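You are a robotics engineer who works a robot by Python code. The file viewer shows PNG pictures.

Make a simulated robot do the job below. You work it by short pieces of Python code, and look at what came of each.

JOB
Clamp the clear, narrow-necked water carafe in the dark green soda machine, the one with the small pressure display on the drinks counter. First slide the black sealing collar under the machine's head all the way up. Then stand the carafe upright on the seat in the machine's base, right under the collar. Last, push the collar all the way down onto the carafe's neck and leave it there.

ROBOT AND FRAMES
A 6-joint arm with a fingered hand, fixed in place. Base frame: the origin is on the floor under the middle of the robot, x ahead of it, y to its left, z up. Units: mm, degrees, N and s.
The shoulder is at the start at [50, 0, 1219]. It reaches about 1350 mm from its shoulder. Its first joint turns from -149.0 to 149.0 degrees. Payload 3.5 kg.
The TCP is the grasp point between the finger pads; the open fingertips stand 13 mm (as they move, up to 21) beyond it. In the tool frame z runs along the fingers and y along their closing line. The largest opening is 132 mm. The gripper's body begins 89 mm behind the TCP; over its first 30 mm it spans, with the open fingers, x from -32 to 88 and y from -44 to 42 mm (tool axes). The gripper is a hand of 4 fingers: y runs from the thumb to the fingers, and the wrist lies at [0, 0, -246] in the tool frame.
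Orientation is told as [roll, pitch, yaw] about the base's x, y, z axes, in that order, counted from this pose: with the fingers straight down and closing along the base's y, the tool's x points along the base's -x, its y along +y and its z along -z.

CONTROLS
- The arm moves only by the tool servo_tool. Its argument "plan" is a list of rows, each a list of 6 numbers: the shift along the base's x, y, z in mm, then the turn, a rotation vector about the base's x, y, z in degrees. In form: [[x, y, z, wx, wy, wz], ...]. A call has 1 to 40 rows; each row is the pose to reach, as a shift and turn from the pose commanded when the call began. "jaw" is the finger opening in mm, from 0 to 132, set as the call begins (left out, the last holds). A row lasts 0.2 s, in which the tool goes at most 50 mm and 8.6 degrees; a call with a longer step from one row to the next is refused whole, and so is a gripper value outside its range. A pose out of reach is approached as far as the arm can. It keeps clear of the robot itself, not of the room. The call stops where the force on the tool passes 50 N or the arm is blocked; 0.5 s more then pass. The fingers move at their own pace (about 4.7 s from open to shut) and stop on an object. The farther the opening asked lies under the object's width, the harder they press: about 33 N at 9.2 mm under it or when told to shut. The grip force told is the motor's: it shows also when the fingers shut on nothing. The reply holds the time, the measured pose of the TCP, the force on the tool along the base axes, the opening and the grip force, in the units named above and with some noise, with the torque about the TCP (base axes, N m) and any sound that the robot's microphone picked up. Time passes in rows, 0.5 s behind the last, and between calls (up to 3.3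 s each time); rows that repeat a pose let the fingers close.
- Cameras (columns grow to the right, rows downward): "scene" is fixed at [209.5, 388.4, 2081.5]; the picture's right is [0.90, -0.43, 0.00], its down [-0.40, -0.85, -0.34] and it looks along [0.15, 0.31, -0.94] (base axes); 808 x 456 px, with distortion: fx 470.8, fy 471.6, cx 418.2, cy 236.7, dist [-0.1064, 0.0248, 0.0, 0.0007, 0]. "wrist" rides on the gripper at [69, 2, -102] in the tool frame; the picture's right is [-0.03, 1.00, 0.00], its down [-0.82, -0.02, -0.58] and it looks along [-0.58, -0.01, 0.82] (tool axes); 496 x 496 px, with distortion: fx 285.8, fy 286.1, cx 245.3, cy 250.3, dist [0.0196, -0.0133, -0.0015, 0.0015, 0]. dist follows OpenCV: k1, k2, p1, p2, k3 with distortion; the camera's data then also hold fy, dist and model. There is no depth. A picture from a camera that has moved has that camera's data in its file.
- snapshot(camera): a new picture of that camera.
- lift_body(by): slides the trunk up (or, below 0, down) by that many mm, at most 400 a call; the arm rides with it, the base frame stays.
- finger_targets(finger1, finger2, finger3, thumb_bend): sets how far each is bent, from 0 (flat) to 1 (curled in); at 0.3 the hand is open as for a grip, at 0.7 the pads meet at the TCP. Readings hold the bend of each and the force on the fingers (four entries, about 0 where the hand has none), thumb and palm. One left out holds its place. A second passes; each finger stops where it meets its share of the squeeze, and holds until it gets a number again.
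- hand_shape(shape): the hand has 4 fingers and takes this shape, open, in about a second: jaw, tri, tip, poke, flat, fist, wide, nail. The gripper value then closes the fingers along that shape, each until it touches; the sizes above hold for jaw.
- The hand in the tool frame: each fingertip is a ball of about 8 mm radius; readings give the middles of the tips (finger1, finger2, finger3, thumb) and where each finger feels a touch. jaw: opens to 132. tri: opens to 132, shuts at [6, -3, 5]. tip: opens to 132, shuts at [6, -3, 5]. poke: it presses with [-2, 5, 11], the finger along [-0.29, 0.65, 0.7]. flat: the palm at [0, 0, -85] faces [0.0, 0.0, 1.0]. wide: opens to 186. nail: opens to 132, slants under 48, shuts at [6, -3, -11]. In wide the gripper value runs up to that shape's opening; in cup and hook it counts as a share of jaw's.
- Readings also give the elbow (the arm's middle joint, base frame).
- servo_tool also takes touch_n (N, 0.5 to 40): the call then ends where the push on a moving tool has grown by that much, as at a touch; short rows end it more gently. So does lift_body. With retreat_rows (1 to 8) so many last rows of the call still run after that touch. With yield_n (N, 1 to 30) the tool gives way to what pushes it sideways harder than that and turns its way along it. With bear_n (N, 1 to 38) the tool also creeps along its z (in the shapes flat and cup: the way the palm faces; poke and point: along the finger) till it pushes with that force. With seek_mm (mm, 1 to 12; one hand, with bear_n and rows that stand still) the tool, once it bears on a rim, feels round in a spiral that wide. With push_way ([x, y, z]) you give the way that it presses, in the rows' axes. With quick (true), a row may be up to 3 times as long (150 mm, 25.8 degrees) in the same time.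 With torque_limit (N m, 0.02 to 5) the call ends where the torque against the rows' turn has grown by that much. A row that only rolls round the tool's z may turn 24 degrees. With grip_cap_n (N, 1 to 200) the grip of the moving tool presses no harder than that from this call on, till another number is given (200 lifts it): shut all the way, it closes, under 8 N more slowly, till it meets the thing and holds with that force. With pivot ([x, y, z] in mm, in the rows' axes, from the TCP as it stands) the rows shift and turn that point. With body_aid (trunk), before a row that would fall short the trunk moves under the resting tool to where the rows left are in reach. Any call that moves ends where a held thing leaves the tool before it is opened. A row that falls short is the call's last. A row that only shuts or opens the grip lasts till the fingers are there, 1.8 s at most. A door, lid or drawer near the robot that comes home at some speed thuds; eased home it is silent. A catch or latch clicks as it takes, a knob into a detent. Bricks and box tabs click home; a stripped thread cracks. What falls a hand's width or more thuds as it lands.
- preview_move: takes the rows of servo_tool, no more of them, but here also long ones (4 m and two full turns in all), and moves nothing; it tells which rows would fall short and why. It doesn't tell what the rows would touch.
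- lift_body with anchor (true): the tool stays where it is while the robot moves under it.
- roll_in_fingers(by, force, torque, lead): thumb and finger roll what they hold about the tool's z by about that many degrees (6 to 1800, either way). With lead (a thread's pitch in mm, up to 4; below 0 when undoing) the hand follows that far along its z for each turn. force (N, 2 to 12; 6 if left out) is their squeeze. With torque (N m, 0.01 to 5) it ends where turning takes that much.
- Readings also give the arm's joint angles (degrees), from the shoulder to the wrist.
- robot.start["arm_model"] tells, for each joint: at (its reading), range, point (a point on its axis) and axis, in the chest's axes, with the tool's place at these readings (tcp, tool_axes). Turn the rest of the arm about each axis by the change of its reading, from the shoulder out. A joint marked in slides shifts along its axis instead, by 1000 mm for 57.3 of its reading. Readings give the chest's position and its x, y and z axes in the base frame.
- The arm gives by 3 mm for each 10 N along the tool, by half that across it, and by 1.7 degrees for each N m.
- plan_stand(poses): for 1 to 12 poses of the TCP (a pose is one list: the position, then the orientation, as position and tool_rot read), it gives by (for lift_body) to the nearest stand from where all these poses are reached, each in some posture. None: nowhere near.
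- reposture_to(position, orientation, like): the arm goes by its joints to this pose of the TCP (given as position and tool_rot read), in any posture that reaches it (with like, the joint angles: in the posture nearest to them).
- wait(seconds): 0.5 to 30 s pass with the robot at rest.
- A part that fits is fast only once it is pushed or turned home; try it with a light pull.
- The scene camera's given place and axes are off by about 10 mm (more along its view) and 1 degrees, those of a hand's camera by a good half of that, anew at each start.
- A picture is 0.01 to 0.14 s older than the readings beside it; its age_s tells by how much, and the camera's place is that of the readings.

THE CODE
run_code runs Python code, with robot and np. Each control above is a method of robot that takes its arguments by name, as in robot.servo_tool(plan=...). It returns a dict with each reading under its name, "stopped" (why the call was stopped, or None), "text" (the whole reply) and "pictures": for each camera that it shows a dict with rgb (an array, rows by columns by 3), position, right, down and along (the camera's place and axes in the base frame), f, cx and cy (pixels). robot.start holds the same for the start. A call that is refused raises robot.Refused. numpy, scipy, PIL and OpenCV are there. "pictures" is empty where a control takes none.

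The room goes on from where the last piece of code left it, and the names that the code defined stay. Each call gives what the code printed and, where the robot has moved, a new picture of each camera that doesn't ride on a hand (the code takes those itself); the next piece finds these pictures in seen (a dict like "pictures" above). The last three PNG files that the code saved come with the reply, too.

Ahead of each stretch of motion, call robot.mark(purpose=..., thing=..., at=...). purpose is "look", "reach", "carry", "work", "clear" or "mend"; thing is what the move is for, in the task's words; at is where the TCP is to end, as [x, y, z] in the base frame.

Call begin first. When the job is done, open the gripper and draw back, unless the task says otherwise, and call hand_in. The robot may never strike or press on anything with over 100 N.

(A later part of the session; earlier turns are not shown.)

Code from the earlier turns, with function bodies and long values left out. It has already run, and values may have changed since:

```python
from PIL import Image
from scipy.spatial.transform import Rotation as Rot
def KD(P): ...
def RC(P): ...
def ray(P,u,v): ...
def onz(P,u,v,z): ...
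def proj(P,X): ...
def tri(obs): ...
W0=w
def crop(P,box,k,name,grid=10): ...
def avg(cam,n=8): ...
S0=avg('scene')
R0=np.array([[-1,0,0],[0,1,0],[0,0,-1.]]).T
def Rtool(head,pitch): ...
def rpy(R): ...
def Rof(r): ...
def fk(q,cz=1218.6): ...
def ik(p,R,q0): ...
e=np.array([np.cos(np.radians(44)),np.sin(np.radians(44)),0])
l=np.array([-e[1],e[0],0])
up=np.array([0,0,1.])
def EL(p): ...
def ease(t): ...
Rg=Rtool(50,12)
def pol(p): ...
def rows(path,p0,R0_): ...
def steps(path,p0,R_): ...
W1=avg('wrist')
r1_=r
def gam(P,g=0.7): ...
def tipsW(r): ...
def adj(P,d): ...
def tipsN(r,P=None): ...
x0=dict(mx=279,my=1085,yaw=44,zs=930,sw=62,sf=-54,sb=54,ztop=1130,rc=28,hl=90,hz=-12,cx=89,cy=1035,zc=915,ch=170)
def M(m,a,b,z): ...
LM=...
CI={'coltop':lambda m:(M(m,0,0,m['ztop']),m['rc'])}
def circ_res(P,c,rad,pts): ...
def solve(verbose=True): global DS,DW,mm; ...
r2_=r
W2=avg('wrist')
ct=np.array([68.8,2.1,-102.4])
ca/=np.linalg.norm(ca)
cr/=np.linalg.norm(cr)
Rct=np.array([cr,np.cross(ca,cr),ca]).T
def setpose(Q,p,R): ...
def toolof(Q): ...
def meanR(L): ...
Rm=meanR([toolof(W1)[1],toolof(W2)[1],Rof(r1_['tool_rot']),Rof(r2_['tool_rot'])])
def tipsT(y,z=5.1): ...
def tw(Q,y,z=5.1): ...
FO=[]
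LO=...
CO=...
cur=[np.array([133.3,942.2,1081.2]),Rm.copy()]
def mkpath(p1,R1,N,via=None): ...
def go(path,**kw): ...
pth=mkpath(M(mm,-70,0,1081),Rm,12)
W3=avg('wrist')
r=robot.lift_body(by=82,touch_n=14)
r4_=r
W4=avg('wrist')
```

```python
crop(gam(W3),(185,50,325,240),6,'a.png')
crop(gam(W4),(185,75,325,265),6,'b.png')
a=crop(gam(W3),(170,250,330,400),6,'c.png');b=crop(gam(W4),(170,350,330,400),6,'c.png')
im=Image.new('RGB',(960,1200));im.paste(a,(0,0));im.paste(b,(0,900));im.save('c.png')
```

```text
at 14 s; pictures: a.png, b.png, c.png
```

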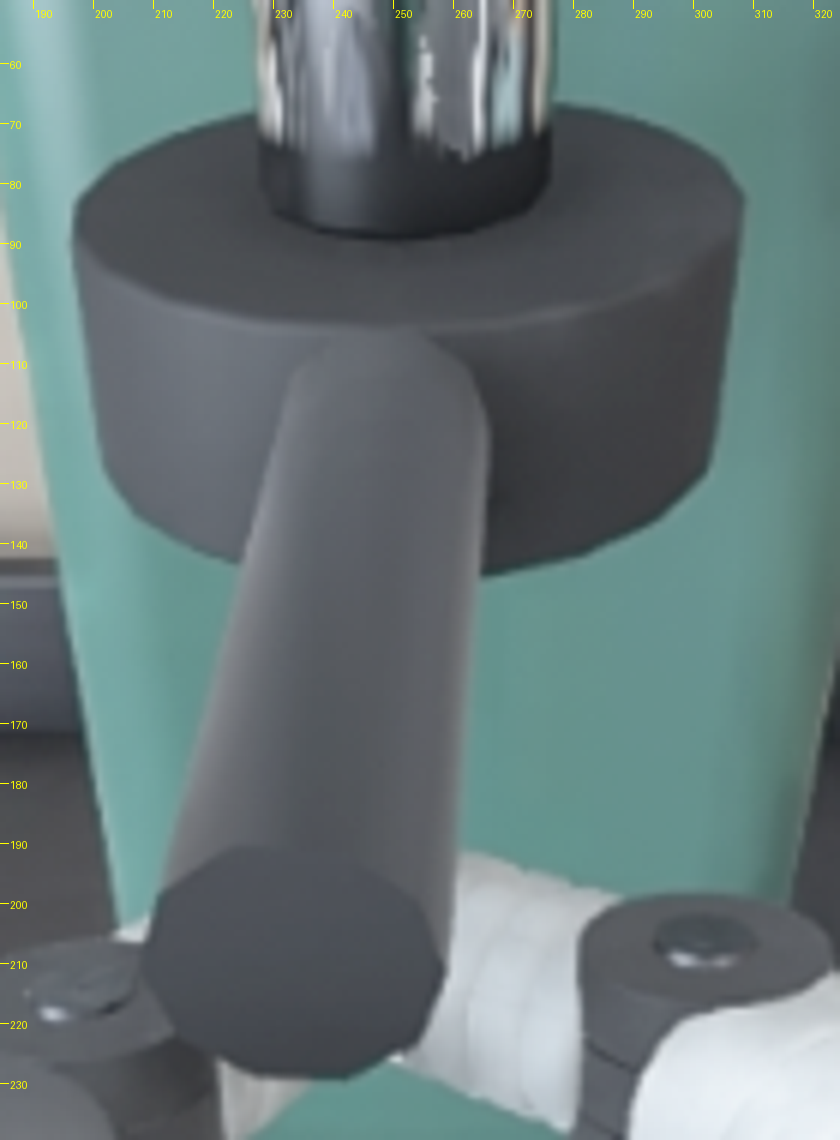

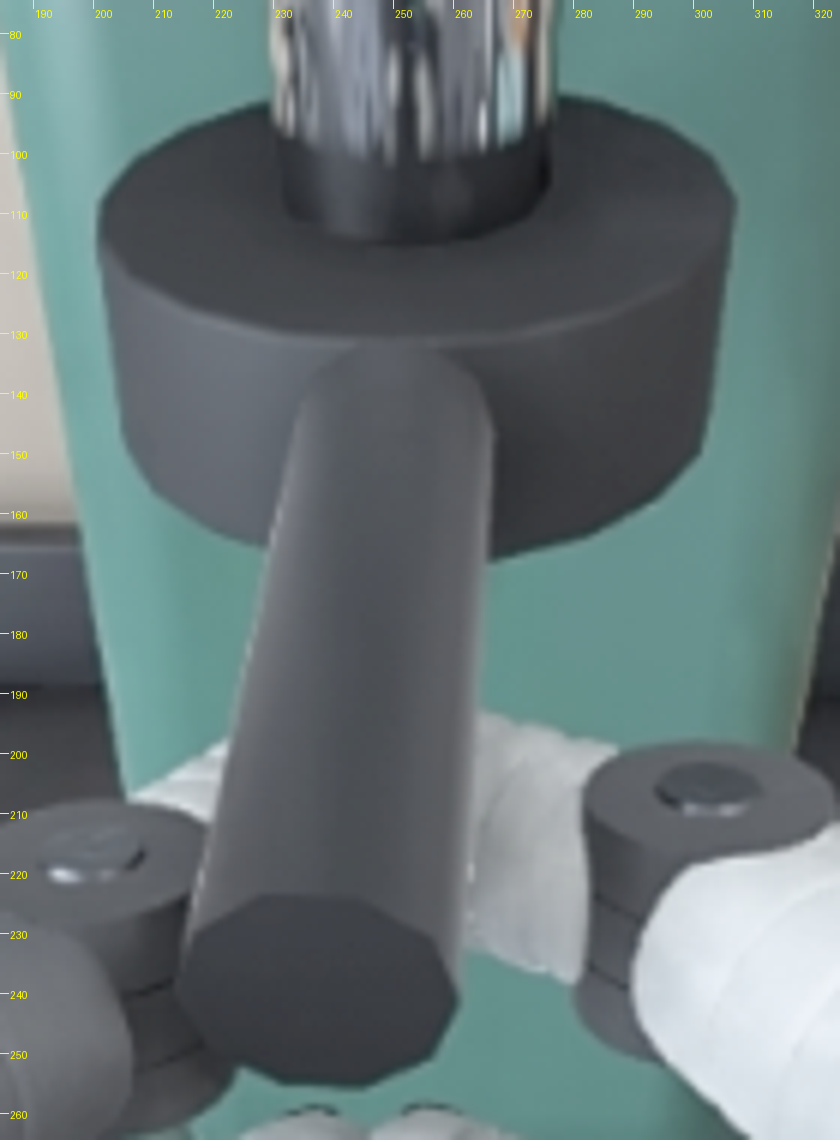

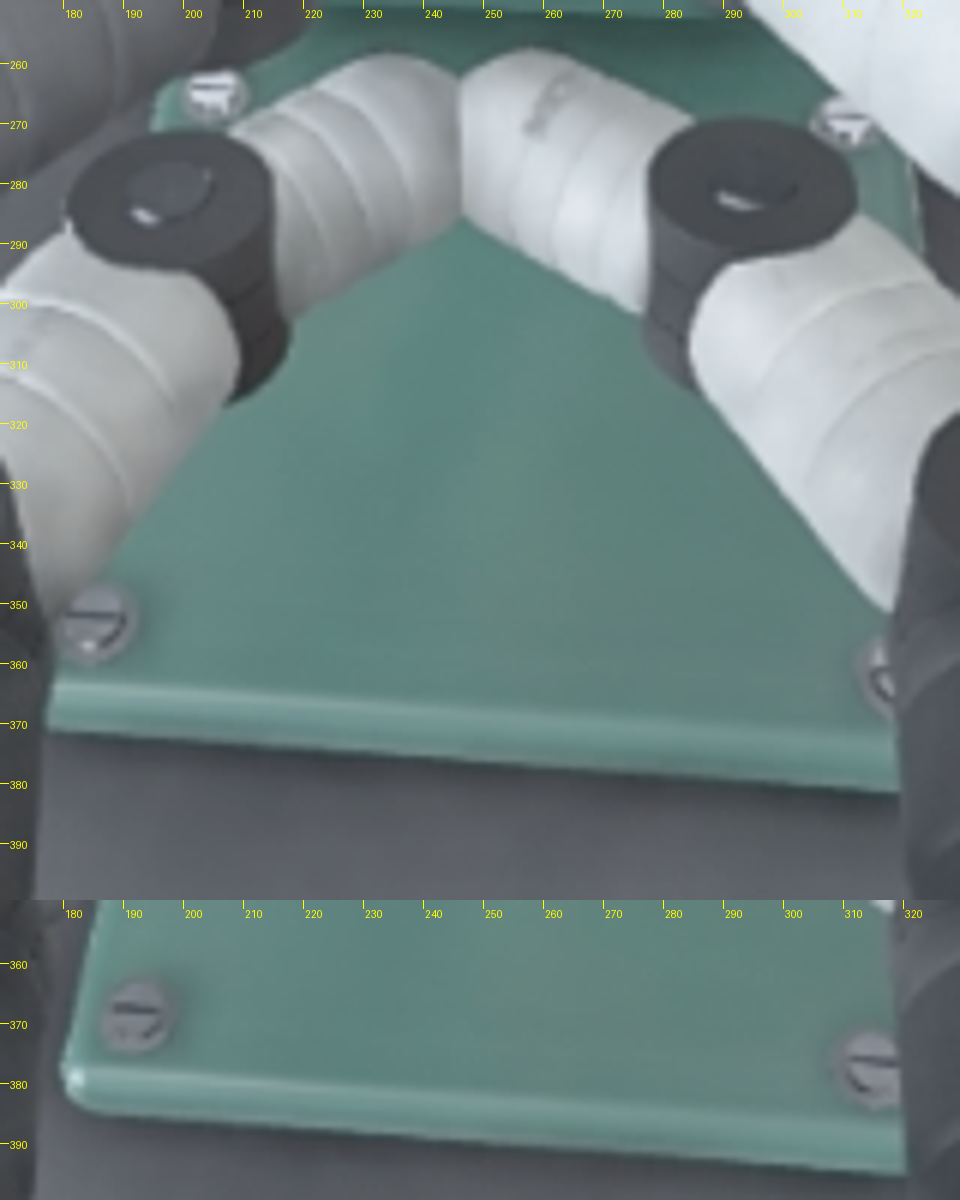

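```python
setpose(W3,[222.3,1028.0,1081.2],Rm)
setpose(W4,(toolof(W4)[0]+np.array(r4_['position']))/2,meanR([toolof(W4)[1],Rof(r4_['tool_rot'])]))
LO+=[('w',W3,k,uv,0.7) for k,uv in dict(FL=(185.3,353.3),BR=(310.6,270.2),BL=(204.9,265.2)).items()]
LO+=[('w',W3,'hend',(233.3,210.6),2)]
CO+=[('w',W3,'coltop',[(196.3,88),(308.7,83),(213,99.7),(230,103.3),(270,103),(293,98),(214,71.8),(227,68.3),(278,66.5),(295,71)],1.5),
('w',W3,'colbot',[(207,135.3),(224,143.3),(266,145.3),(282,142),(295,135.7),(302,128.5)],1.5)]
solve()
def collar_z(Q,uv):
    o,d=ray(adj(Q,DW),*uv);h=LM['hend'](mm);X=o+d*((h-o)@e)/(d@e);return X-h
print('rise',collar_z(W4,(237.2,240.3)))
r=robot.lift_body(by=45,touch_n=10);print(r['text'],r['stopped']);r5_=r
W5=avg('wrist');print(toolof(W5)[0])
crop(gam(W5),(0,0,496,496),2,'w.png',grid=50)
```

```text
DS [-0.5  7.7 18.1  0.3 -0.2 -1.1] DW [ 0.5 -2.9 -8.8 -0.  -0.3 -0.1] [0.4 0.4 0.8 0.1 0.1 0.1]
{'mx': (271.3, 0.7), 'my': (1078.1, 0.8), 'yaw': (45.3, 0.2), 'zs': (917.1, 1.4), 'sw': (62.0, 0.3), 'sf': (-53.5, 1.1), 'sb': (53.5, 1.4), 'ztop': (1129.1, 0.7), 'rc': (27.6, 0.2), 'hl': (90.4, 1.2), 'hz': (-7.5, 0.5), 'cx': (83.9, 0.6), 'cy': (1027.7, 1.6), 'zc': (901.3, 3.4), 'ch': (177.5, 2.6), 'rn': (20.7, 0.4), 'rb': (38.1, 0.7), 'cth': (19.4, 0.2)}
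res [ 0.1  0.6  0.2 -0.1 -0.7 -0.8  0.3 -0.4  0.1  0.9  0.  -0.1 -0.2 -0.6
  0.2 -0.1 -0.   0.4 -0.2 -0.1 -0.3  0.4  0.3 -0.1 -0.2 -0.   0.5 -0.2
 -0.1 -0.6 -0.6 -0.5 -0.1  0.3 -0.1 -0.2 -0.8  0.5 -0.1 -0.4  0.2  0.4
 -0.3 -0.5  0.   0.   0.2 -0.3  0.  -0.1  0.3  0.5 -0.2  0.5 -0.4 -0.2
 -0.3  0.2 -0.2 -0.   0.1 -0.2  0.3  0.3  0.4 -0.2  0.2  0.  -0.6 -0.8
 -0.8 -0.6 -0.2 -0.8  0.2 -0.2 -1.7 -1.1  0.5  0.5  0.1  0.9  0.1  0.3
 -0.2  0.7 -0.3  0.   0.3  0.5  0.2 -0.4 -0.1  0.2  0.  -0.5 -0.8 -0.1
  0.3 -0.8 -0.1  0.3  0.1 -0.5 -0.2  0.4  0.5  0.   0.6  0.2 -0.5 -0.2
  0.3  0.1 -0.2  0.1 -0.1 -0.   0.2  0.3 -0.3  0.7  0.3  0.  -0.   0.
  0.5  0.3  0.3  0.4  0.2  0.4  0.  -0.2  0.  -0.   0. ]
rise [ 0.4 -0.4 24.6]
time_s: 15.5
position: [223.2, 1028.6, 1117.9]
tool_rot: [-0.8, 77.7, -131.0]
wrist_force: [0.1, -2.1, -20.5]
ft_torque: [-0.03, 0.11, -0.02]
opening: 0.0
grasp_force: 32.5
shape: jaw
bend: [0.71, 0.72, 0.72, 0.73]
finger forces: [0.1, 0.0, 0.1, 0.0, 0.1, 0.0]
fingertips: [[18.4, 5.0, 3.7], [-18.3, 4.3, 3.0], [-18.3, -3.7, 4.0], [18.0, -4.2, 2.6]]
joint angles: [-88.8, 0.0, 10.4, 10.4, -70.9, -40.4, 165.5]
elbow: [67.6, 744.5, 1173.3]
trunk travel left (down, up): [-837.0, 133.0]
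chest position: [1.1, 2.9, 1171.1]
chest axes: [[1.0, 0.0, -0.0004], [0.0, 1.0, -0.0018], [0.0004, 0.0018, 1.0]]
stopped: the force on the tool changed by as much as was asked; the commanded pose is now the measured one the force on the tool changed by as much as was asked; the commanded pose is now the measured one
[ 223.4 1029.2 1117.8]
at 16 s; pictures: scene, w.png
```

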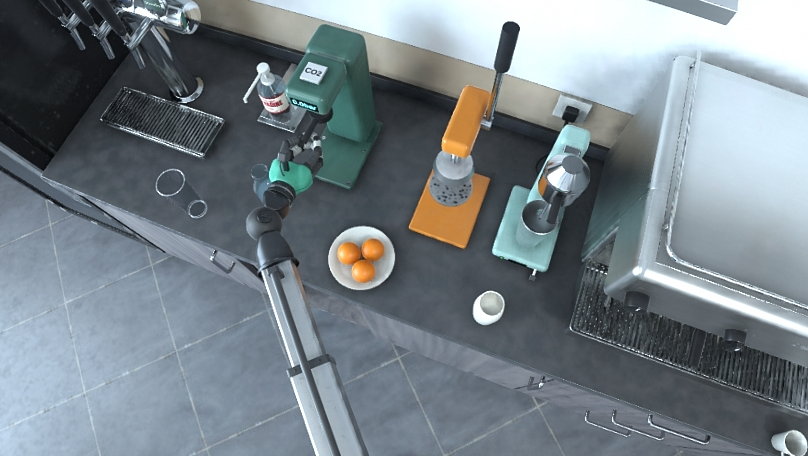

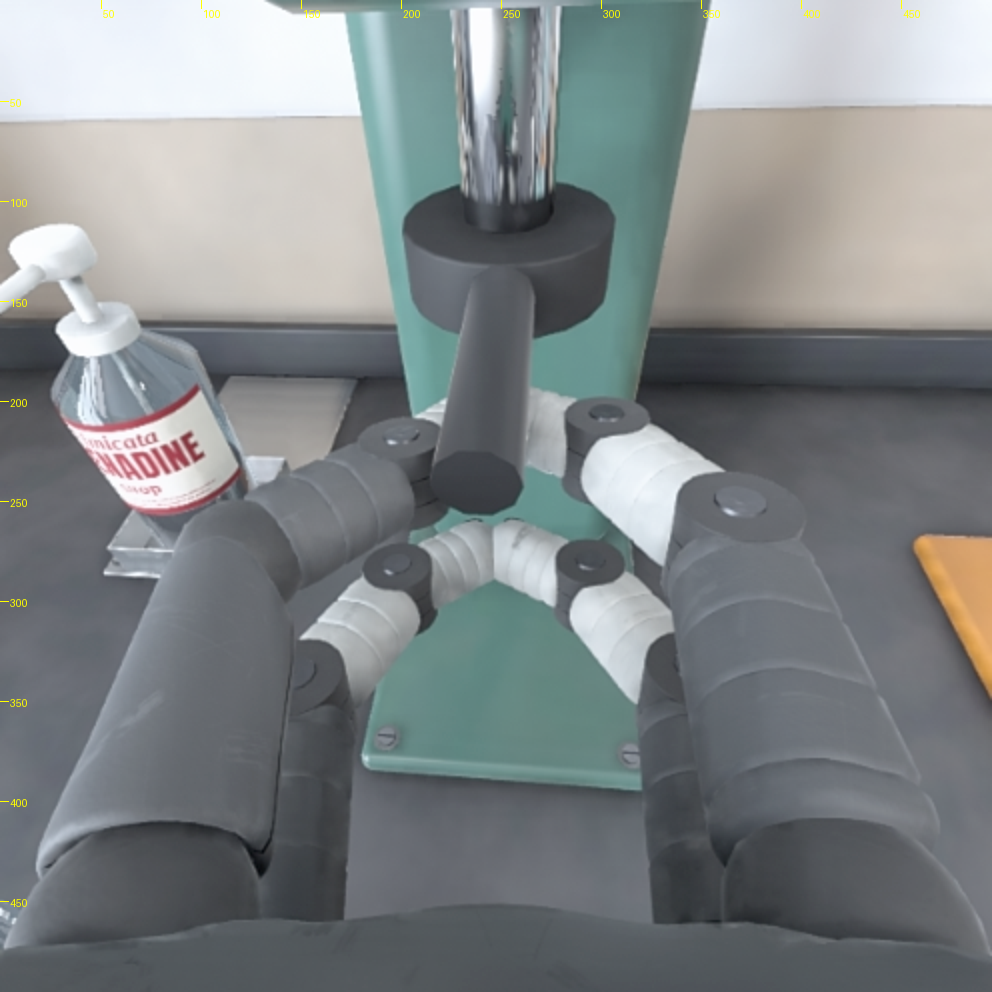

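```python
cur=[np.array([223.3,1028.9,1117.9]),meanR([toolof(W5)[1],Rof(r5_['tool_rot'])])]
Rc=Rtool(56,10)
car=np.array([mm['cx'],mm['cy'],0])
hd=np.array([np.cos(np.radians(56)),np.sin(np.radians(56)),0])
N=16
pth=mkpath(car-3*hd+1125*up,Rc,N,via=M(mm,-165,0,1120))
wz=cur[0][2]-246.3*cur[1][2,2]
dip=[0.6,1.2,1.4,1.4,1.2,0.8,0.4]+[0]*(N-7)
pp=[]
for (p,R),d in zip(pth,dip):
    R=Rot.from_rotvec(l*np.radians(d)).as_matrix()@R;p=p.copy();p[2]=wz+246.3*R[2,2];pp.append((p,R))
q=[-88,10,-71,-40,165,1170]
for p,R in pp: q=ik(p,R,q);print(p,q)
print(robot.preview_move(plan=rows(pp,*cur))['text'])
```

```text
[ 221.8 1027.4 1115.5] [ -88.8   10.4  -69.9  -40.6  164.8 1170.6]
[ 217.4 1023.3 1113.3] [ -89.    10.3  -69.2  -40.8  164.3 1170.6]
[ 210.7 1017.5 1113. ] [ -89.4   10.1  -69.1  -40.9  164.2 1170.6]
[ 201.9 1010.9 1113.6] [ -89.9    9.9  -69.4  -40.9  164.5 1170.6]
[ 191.4 1004.5 1115.2] [ -90.6    9.7  -70.   -41.   165.  1170.6]
[ 179.7  999.1 1117.7] [ -91.3    9.5  -70.9  -41.1  165.7 1170.6]
[ 167.1  995.5 1120.3] [ -92.1    9.3  -71.9  -41.2  166.4 1170.6]
[ 154.   994.  1122.8] [ -93.     9.2  -72.9  -41.3  167.1 1170.6]
[ 140.8  994.8 1123.8] [ -93.8    9.2  -73.3  -41.5  167.5 1170.6]
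[ 127.9  997.8 1124.7] [ -94.6    9.3  -73.7  -41.7  167.8 1170.6]
[ 115.8 1002.5 1125.5] [ -95.3    9.4  -74.1  -41.8  168.1 1170.6]
[ 104.9 1008.4 1126.2] [ -95.9    9.6  -74.4  -41.9  168.3 1170.6]
[  95.6 1014.5 1126.9] [ -96.4    9.7  -74.6  -42.   168.5 1170.6]
[  88.5 1020.  1127.4] [ -96.8    9.9  -74.8  -42.1  168.6 1170.6]
[  83.8 1023.8 1127.7] [ -97.1   10.   -75.   -42.1  168.7 1170.6]
[  82.2 1025.2 1127.8] [ -97.1   10.   -75.   -42.1  168.8 1170.6]
every row is in reach
fingertips at the last pose, as now bent (base frame): [[90.0, 1027.0, 1147.0], [85.0, 1022.0, 1111.0], [79.0, 1027.0, 1111.0], [82.0, 1031.0, 1147.0]]
at 16 s; pictures: scene
```

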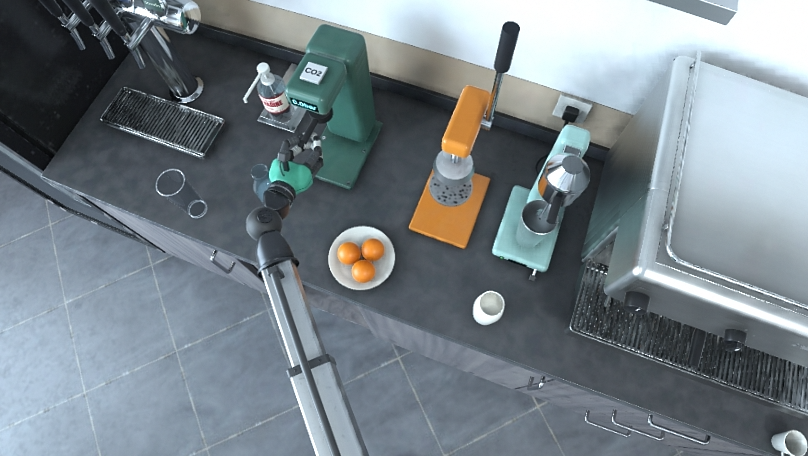

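```python
robot.mark(purpose='reach',thing='water carafe',at=[82.,1025.,976.])
r=go(pp,jaw=114);r6_=r
W6=avg('wrist');S6=avg('scene');print(toolof(W6)[0])
setpose(W6,(toolof(W6)[0]+np.array(r['position']))/2,meanR([toolof(W6)[1],Rof(r['tool_rot'])]))
from PIL import ImageDraw
def overlay(Q,D,circs,box,k,name,grid=50,pts=()):
    im=crop(gam(Q),box,k,name,grid);d=ImageDraw.Draw(im);th=np.linspace(0,2*np.pi,37)
    for c,rad in circs:
        for u,v in proj(adj(Q,D),np.array(c)+rad*np.c_[np.cos(th),np.sin(th),0*th]):
            X=(u-box[0]+.5)*k;Y=(v-box[1]+.5)*k;d.ellipse([X-1,Y-1,X+1,Y+1],fill='red')
    for p in pts:
        u,v=proj(adj(Q,D),p)[0];X=(u-box[0]+.5)*k;Y=(v-box[1]+.5)*k;d.ellipse([X-2,Y-2,X+2,Y+2],fill='yellow')
    im.save(name)
overlay(W6,DW,[CI['neck'](mm),CI['cbot'](mm),(M(mm,0,0,mm['ztop']+24.7),mm['rc'])],(0,0,496,496),2,'w.png',pts=[LM[k](mm) for k in('FL','FR','BL','BR')])
```

```text
time_s: 18.9
position: [82.1, 1022.9, 1129.1]
tool_rot: [-0.6, 80.0, -124.8]
wrist_force: [0.4, 0.4, 0.5]
ft_torque: [0.0, 0.0, 0.02]
opening: 115.1
grasp_force: 0.0
shape: jaw
bend: [0.35, 0.36, 0.36, 0.35]
finger forces: [0.1, 0.0, 0.0, 0.0, 0.1, 0.0]
fingertips: [[18.9, 64.2, 6.8], [-18.1, 64.3, 6.0], [-18.3, -65.1, 5.6], [18.1, -64.4, 4.7]]
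joint angles: [-97.3, 0.0, 10.0, 10.0, -75.1, -42.4, 169.0]
elbow: [-40.4, 726.4, 1171.8]
joints allow a turn about the tool's z of: [0.0, -340.0]
trunk travel left (down, up): [-837.0, 133.0]
chest position: [-0.9, -0.4, 1171.6]
chest axes: [[1.0, 0.0, 0.0], [0.0, 1.0, -0.0001], [0.0, 0.0001, 1.0]]
cur [  82.2 1025.2 1127.8]
[  83.9 1022.2 1128.8]
at 19 s; pictures: scene, w.png
```

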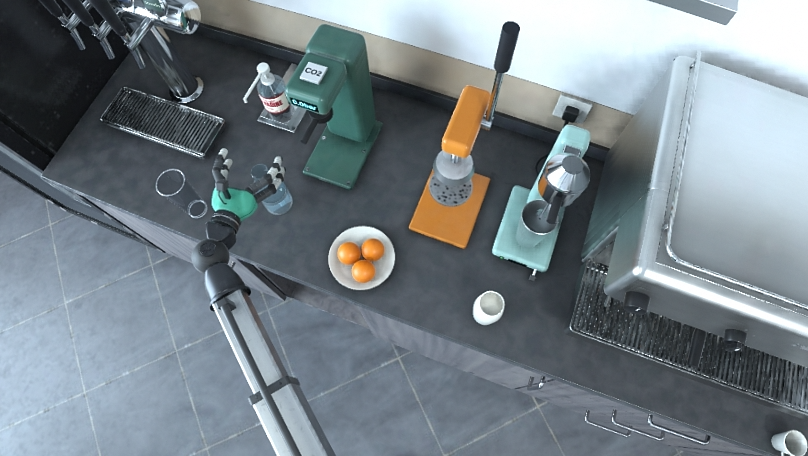

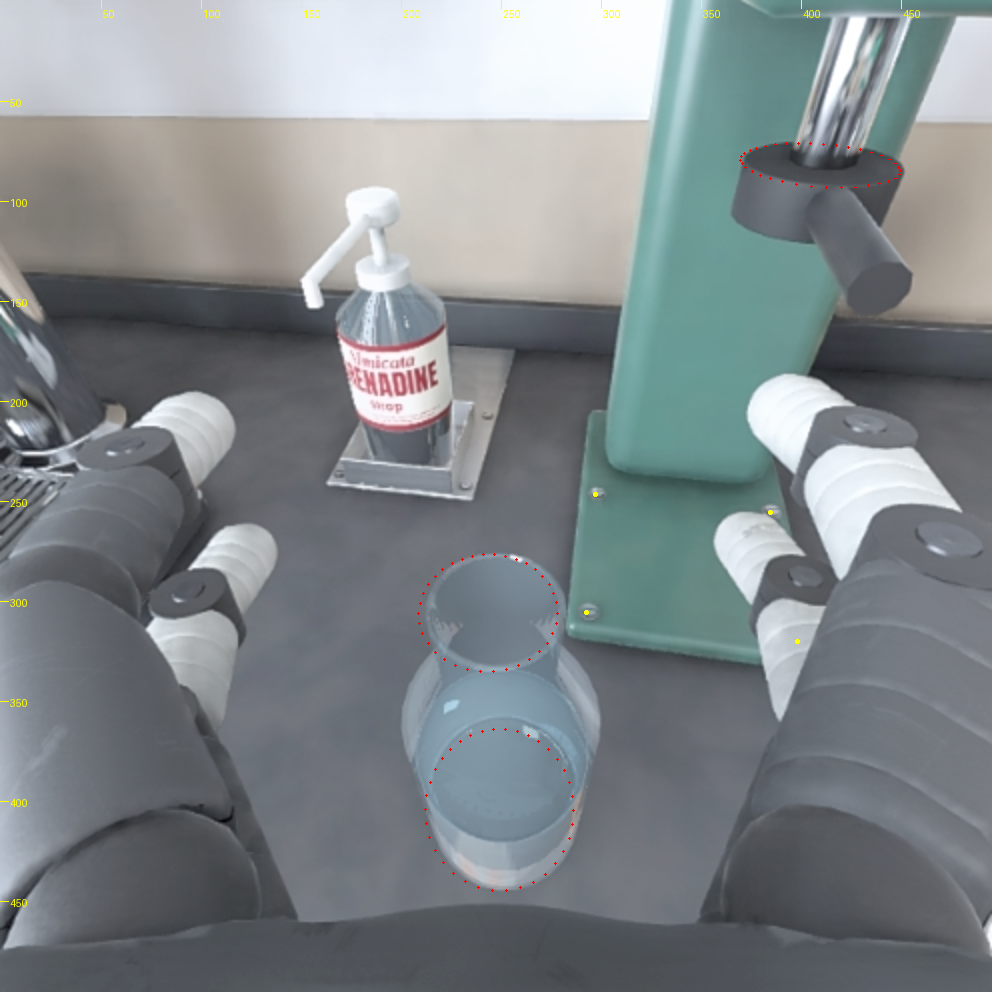

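```python
crop(gam(W6),(190,265,310,455),6,'a.png')
crop(gam(W6),(355,55,465,165),8,'b.png')
crop(gam(W6),(275,230,400,330),8,'c.png')
```

```text
at 19 s; pictures: a.png, b.png, c.png
```

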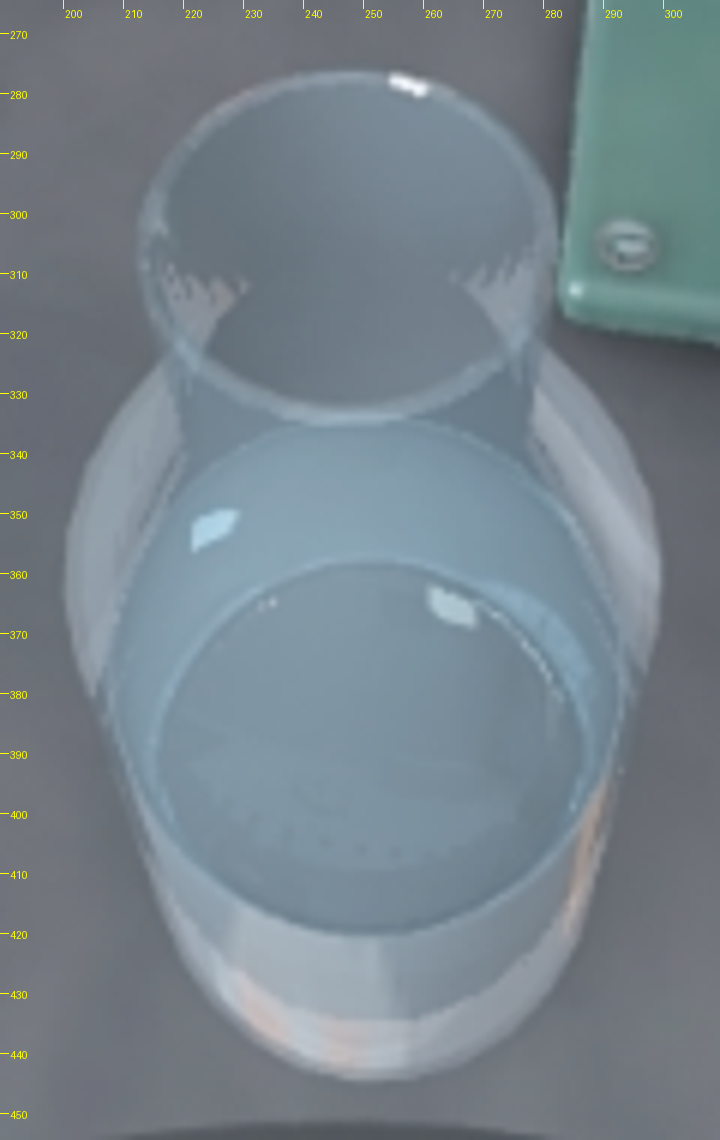

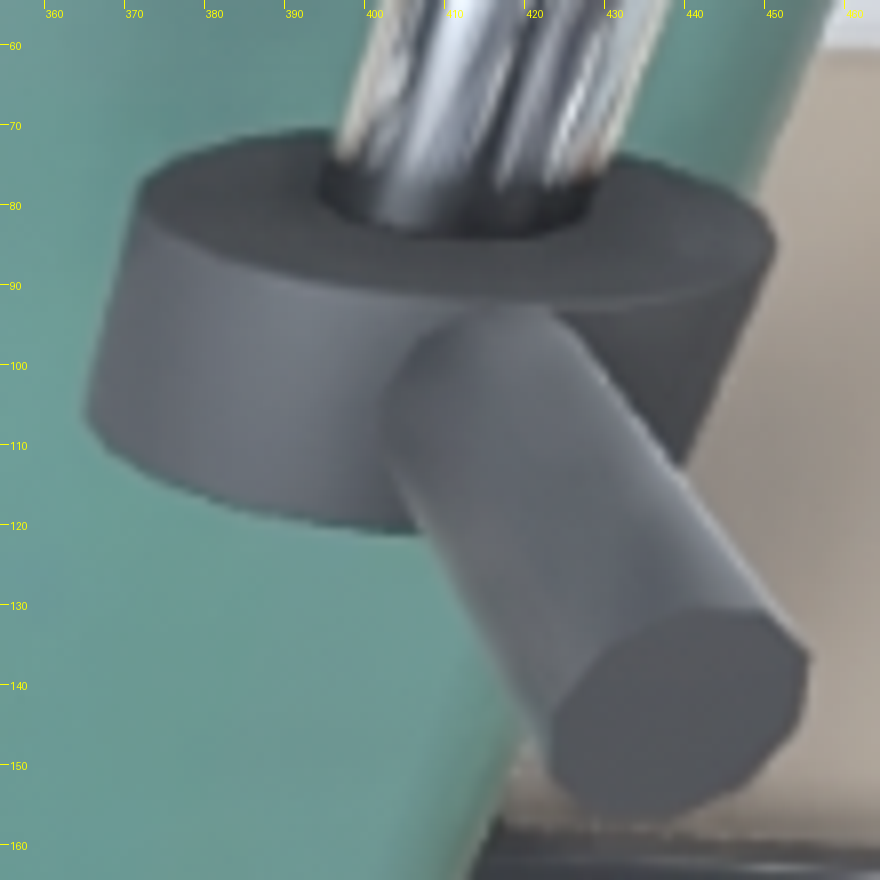

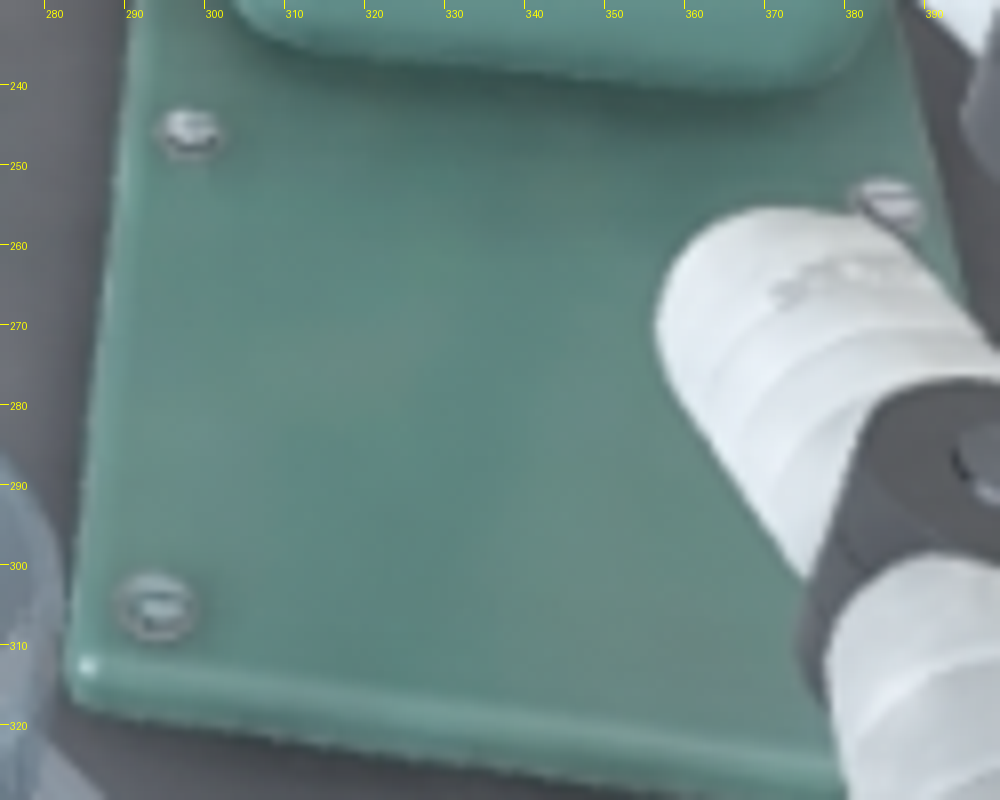

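```python
setpose(W6,[82.3,1023.2,1129.0],W6['tR'])
x0.update(rise=25,hs=103)
CI['coltop2']=lambda m:(M(m,0,0,m['ztop']+m['rise']),m['rc'])
CI['shoulder']=lambda m:(np.array([m['cx'],m['cy'],m['zc']+m['hs']]),m['rb'])
LM['hend2']=lambda m:M(m,-m['hl'],0,m['ztop']+m['hz']+m['rise'])
LO+=[('w',W6,k,uv,0.7) for k,uv in dict(FL=(294,305.2),BR=(385.7,255),BL=(298.3,246.2)).items()]+[('w',W6,'hend2',(439.4,143.6),1.2)]
CO+=[('w',W6,'neck',[(212,305),(282.3,305),(247,276),(247,335.2),(222,285.3),(272,284.7),(222,326),(272,326.5)],1),
('w',W6,'cbot',[(251,444.6),(230,437),(272,437),(219,421),(284,421)],1),
('w',W6,'shoulder',[(200,360),(299.8,360),(203,345),(297,346)],1),
('w',W6,'coltop2',[(371.7,78.5),(451.5,85),(394,70.6),(432,73.3),(400,91),(430,92.7),(380,86),(444,90.7)],1)]
solve()
overlay(W6,DW,[CI[k](mm) for k in('neck','cbot','shoulder')],(190,265,310,455),5,'a.png')
print('carafe in tool',W6['tR'].T@(np.array([mm['cx'],mm['cy'],1129])-W6['tp']))
```

```text
DS [-1.   7.9 18.5  0.3 -0.1 -1. ] DW [ 0.2 -3.  -8.8  0.  -0.2  0. ] [0.4 0.4 0.8 0.1 0.1 0.1]
{'mx': (271.5, 0.7), 'my': (1077.8, 0.8), 'yaw': (45.1, 0.1), 'zs': (917.6, 1.2), 'sw': (62.0, 0.3), 'sf': (-53.6, 1.0), 'sb': (53.4, 1.2), 'ztop': (1129.1, 0.7), 'rc': (27.6, 0.2), 'hl': (90.5, 1.0), 'hz': (-7.4, 0.4), 'cx': (84.5, 0.5), 'cy': (1027.1, 0.7), 'zc': (902.2, 1.8), 'ch': (177.3, 1.7), 'rn': (20.8, 0.2), 'rb': (37.6, 0.5), 'cth': (19.4, 0.2), 'rise': (25.1, 0.3), 'hs': (109.1, 3.9)}
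res [ 0.2  0.6  0.3 -0.1 -0.6 -0.6  0.4 -0.2  0.2  0.8  0.1 -0.2 -0.2 -0.4
  0.3  0.1 -0.1  0.4 -0.3 -0.1 -0.4  0.4  0.4 -0.  -0.1 -0.   0.4 -0.3
 -0.3 -0.4 -0.7 -0.4 -0.1  0.3  0.2 -0.2 -0.9  0.6 -0.  -0.4  0.4  0.3
 -0.2 -0.7  0.1 -0.1  0.2 -0.1  0.1 -0.3  0.5  0.2 -0.2  0.2 -0.4 -0.4
 -0.4 -0.1  0.3  0.1  0.6 -0.3  0.6  0.3  0.8 -0.1 -0.6  0.5 -0.4  0.8
 -0.1  0.3 -0.4  0.2  0.2  0.1 -0.7 -0.7 -0.7 -0.7 -0.2 -0.8  0.1 -0.3
 -1.7 -1.2  0.4  0.6  0.1  1.   0.1  0.3 -0.3  0.7 -0.4  0.1  0.4  0.6
  0.4 -0.4 -0.2  0.1 -0.  -0.5 -0.8 -0.2  0.7 -0.9 -0.5 -0.4  0.3 -0.4
  0.2  0.5  0.4 -0.3  0.5 -0.1 -0.8 -0.4  0.4  0.4  0.6  1.2  0.   0.1
  0.3  0.5  0.   1.  -0.1  0.1 -0.  -0.1  0.3  0.5  0.3  0.4  0.1  0.6
  0.1 -0.3 -0.1 -0.2 -0.3 -0.   0.3  0.5 -0.5  0.2  0.3 -0.9 -0.  -0.
  0.  -0.8 -0.9 -1.  -0.2  0.8 -0.5  0.3 -0.3  0.2  0.1  0.5  0.   0.4
  0.   0.7]
carafe in tool [ 0.8 -0.3  4.4]
at 19 s; pictures: a.png
```

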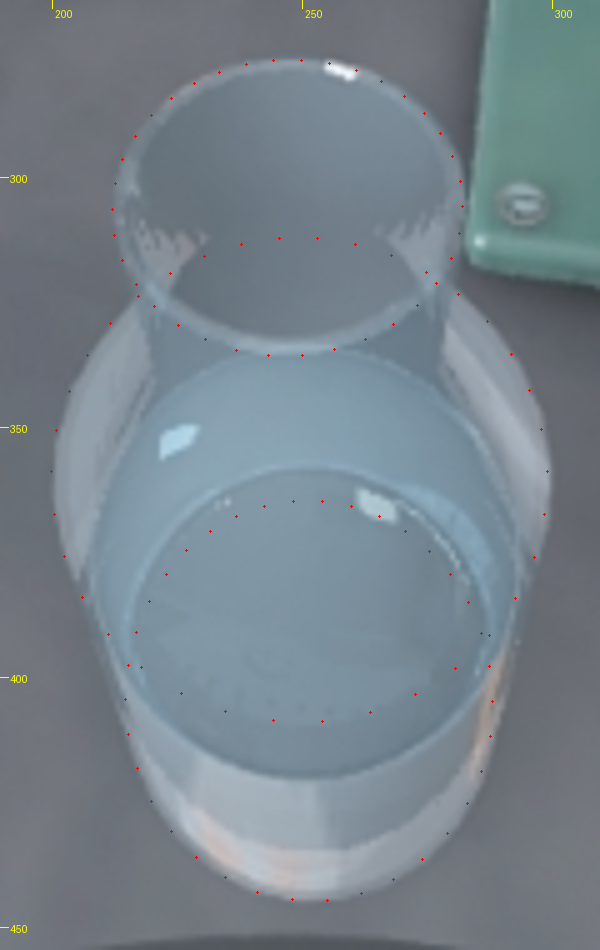

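```python
robot.mark(purpose='reach',thing='water carafe',at=[82.,1023.,972.])
r=robot.lift_body(by=-157);print(r['text']);r7_=r
W7=avg('wrist');S7=avg('scene');print(toolof(W7)[0])
setpose(W7,(toolof(W7)[0]+np.array(r['position']))/2,meanR([toolof(W7)[1],Rof(r['tool_rot'])]))
overlay(W7,DW,[CI[k](mm) for k in('cbot','shoulder')],(0,0,496,496),2,'w.png',pts=[LM[k](mm) for k in('FL','FR','BL','BR')])
```

```text
time_s: 21.1
position: [81.2, 1024.7, 972.3]
tool_rot: [-0.6, 80.1, -124.8]
wrist_force: [-0.9, -0.4, 0.1]
ft_torque: [0.02, 0.01, -0.03]
opening: 115.1
grasp_force: 0.0
shape: jaw
bend: [0.35, 0.36, 0.36, 0.35]
finger forces: [0.0, 0.0, 0.0, 0.0, 0.1, 0.0]
fingertips: [[18.9, 64.2, 6.8], [-18.1, 64.3, 6.0], [-18.3, -65.1, 5.6], [18.1, -64.4, 4.7]]
joint angles: [-97.3, 0.0, 10.0, 10.0, -75.3, -42.4, 169.1]
elbow: [-44.7, 725.1, 1013.7]
trunk travel left (down, up): [-680.0, 290.0]
chest position: [0.2, 0.1, 1014.2]
chest axes: [[1.0, 0.0, 0.0], [0.0, 1.0, 0.0], [0.0, 0.0, 1.0]]
[  81.1 1024.3  971.9]
at 21 s; pictures: scene, w.png
```

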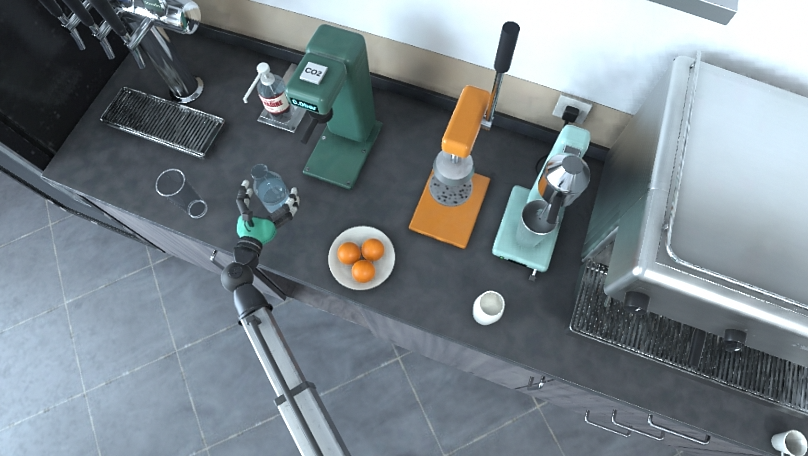

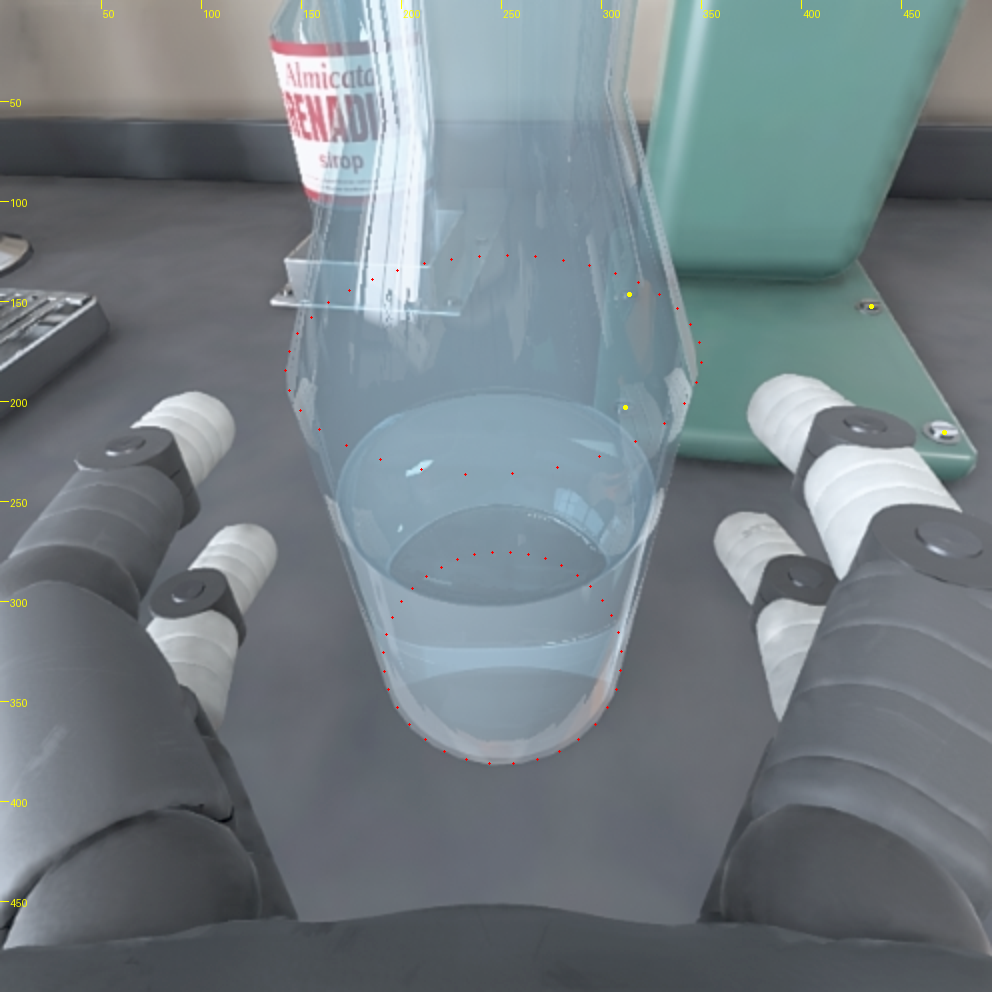

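```python
r=robot.servo_tool(plan=[[0]*6],jaw=64);print(r['text']);r8_=r
W8=avg('wrist');print(toolof(W8)[0])
setpose(W8,(toolof(W8)[0]+np.array(r['position']))/2,meanR([toolof(W8)[1],Rof(r['tool_rot'])]))
overlay(W8,DW,[CI[k](mm) for k in('cbot','shoulder')],(0,0,496,496),2,'w.png',pts=[LM[k](mm) for k in('FL','FR','BL','BR')])
```

```text
time_s: 23.0
position: [81.5, 1024.1, 971.7]
tool_rot: [-1.3, 80.0, -125.4]
wrist_force: [1.9, -0.5, 1.5]
mean force: [0.9, -0.07, 0.5]
ft_torque: [-0.03, 0.12, -0.05]
opening: 68.6
grasp_force: 17.0
shape: jaw
bend: [0.51, 0.5, 0.49, 0.48]
finger forces: [16.4, 17.2, 18.9, 0.0, 14.3, 0.1]
fingertips: [[17.4, 39.1, 4.8], [-17.1, 40.6, 5.5], [-17.8, -43.4, 5.0], [18.4, -43.5, 4.5]]
touch: [[18.1, 35.3, 4.2], [-18.4, 36.2, 3.8], [-17.8, -38.6, 6.2], [17.3, -38.6, 3.8]]
joint angles: [-97.2, 0.0, 10.0, 10.0, -75.0, -42.4, 169.0]
elbow: [-40.7, 724.6, 1015.2]
joints allow a turn about the tool's z of: [0.0, -340.0]
trunk travel left (down, up): [-680.0, 290.0]
chest position: [0.3, -0.1, 1014.7]
chest axes: [[1.0, 0.0, -0.0001], [0.0, 1.0, 0.0002], [0.0001, -0.0002, 1.0]]
[  82.3 1023.8  971.6]
at 23 s; pictures: scene, w.png
```

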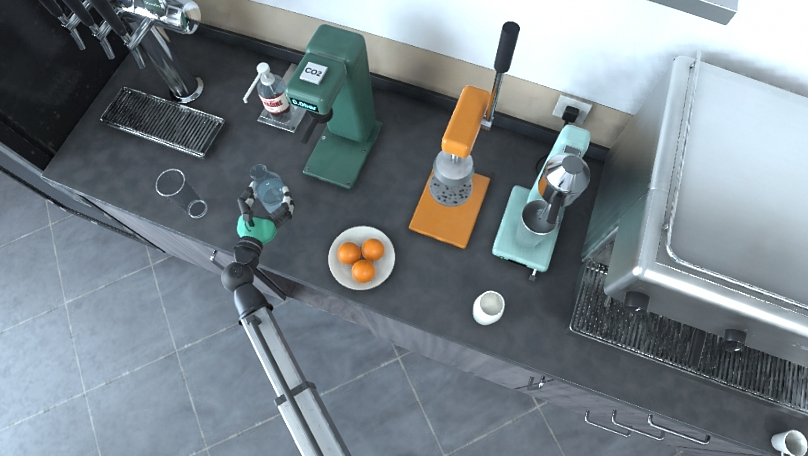

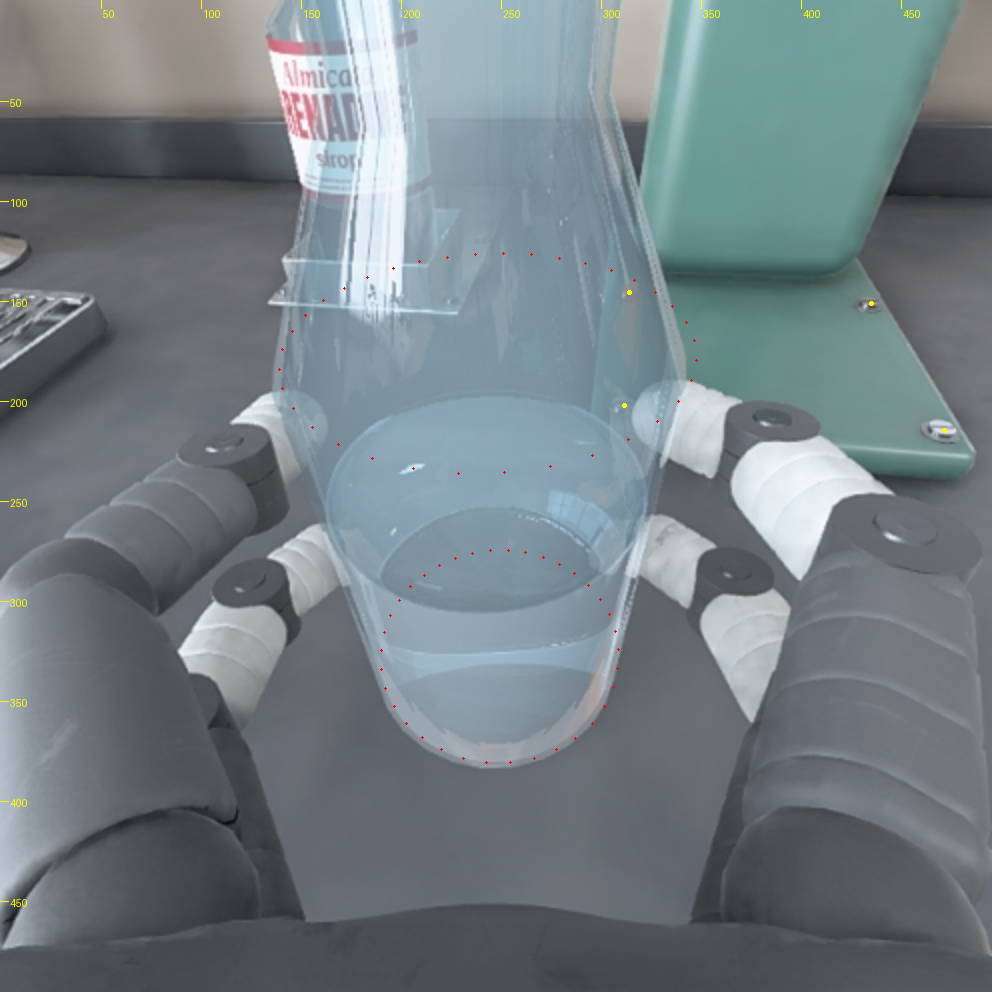

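```python
robot.mark(purpose='carry',thing='water carafe',at=[269.,1075.,986.])
r=robot.lift_body(by=31);print(r['text']);r9_=r
W9=avg('wrist');S9=avg('scene');print(toolof(W9)[0])
setpose(W9,(toolof(W9)[0]+np.array(r['position']))/2,meanR([toolof(W9)[1],Rof(r['tool_rot'])]))
crop(gam(W9,1),(120,0,370,400),3,'w.png',grid=20)
crop(gam(W7,1),(120,0,370,400),3,'a.png',grid=20)
crop(gam(S9),(225,140,315,230),10,'c.png')
```

```text
time_s: 24.0
position: [81.7, 1023.5, 1004.2]
tool_rot: [-0.5, 80.0, -124.6]
wrist_force: [0.5, 0.1, -3.6]
ft_torque: [-0.02, -0.02, -0.01]
opening: 68.7
grasp_force: 16.7
shape: jaw
bend: [0.51, 0.5, 0.49, 0.48]
finger forces: [14.3, 14.7, 17.0, 0.1, 12.5, 0.1]
fingertips: [[17.9, 40.1, 4.3], [-17.1, 40.6, 5.5], [-17.8, -43.4, 5.0], [17.9, -44.4, 4.9]]
touch: [[18.1, 35.3, 4.0], [-19.0, 36.3, 3.7], [-18.2, -37.8, 5.6], [17.8, -38.7, 3.6]]
joint angles: [-97.3, 0.0, 10.0, 10.0, -75.2, -42.4, 169.1]
elbow: [-39.6, 723.6, 1044.9]
trunk travel left (down, up): [-711.0, 259.0]
chest position: [-1.0, -0.0, 1046.9]
chest axes: [[1.0, 0.0, 0.0], [0.0, 1.0, -0.0004], [0.0, 0.0004, 1.0]]
[  82.1 1025.4 1003.2]
at 24 s; pictures: scene, w.png, a.png, c.png
```

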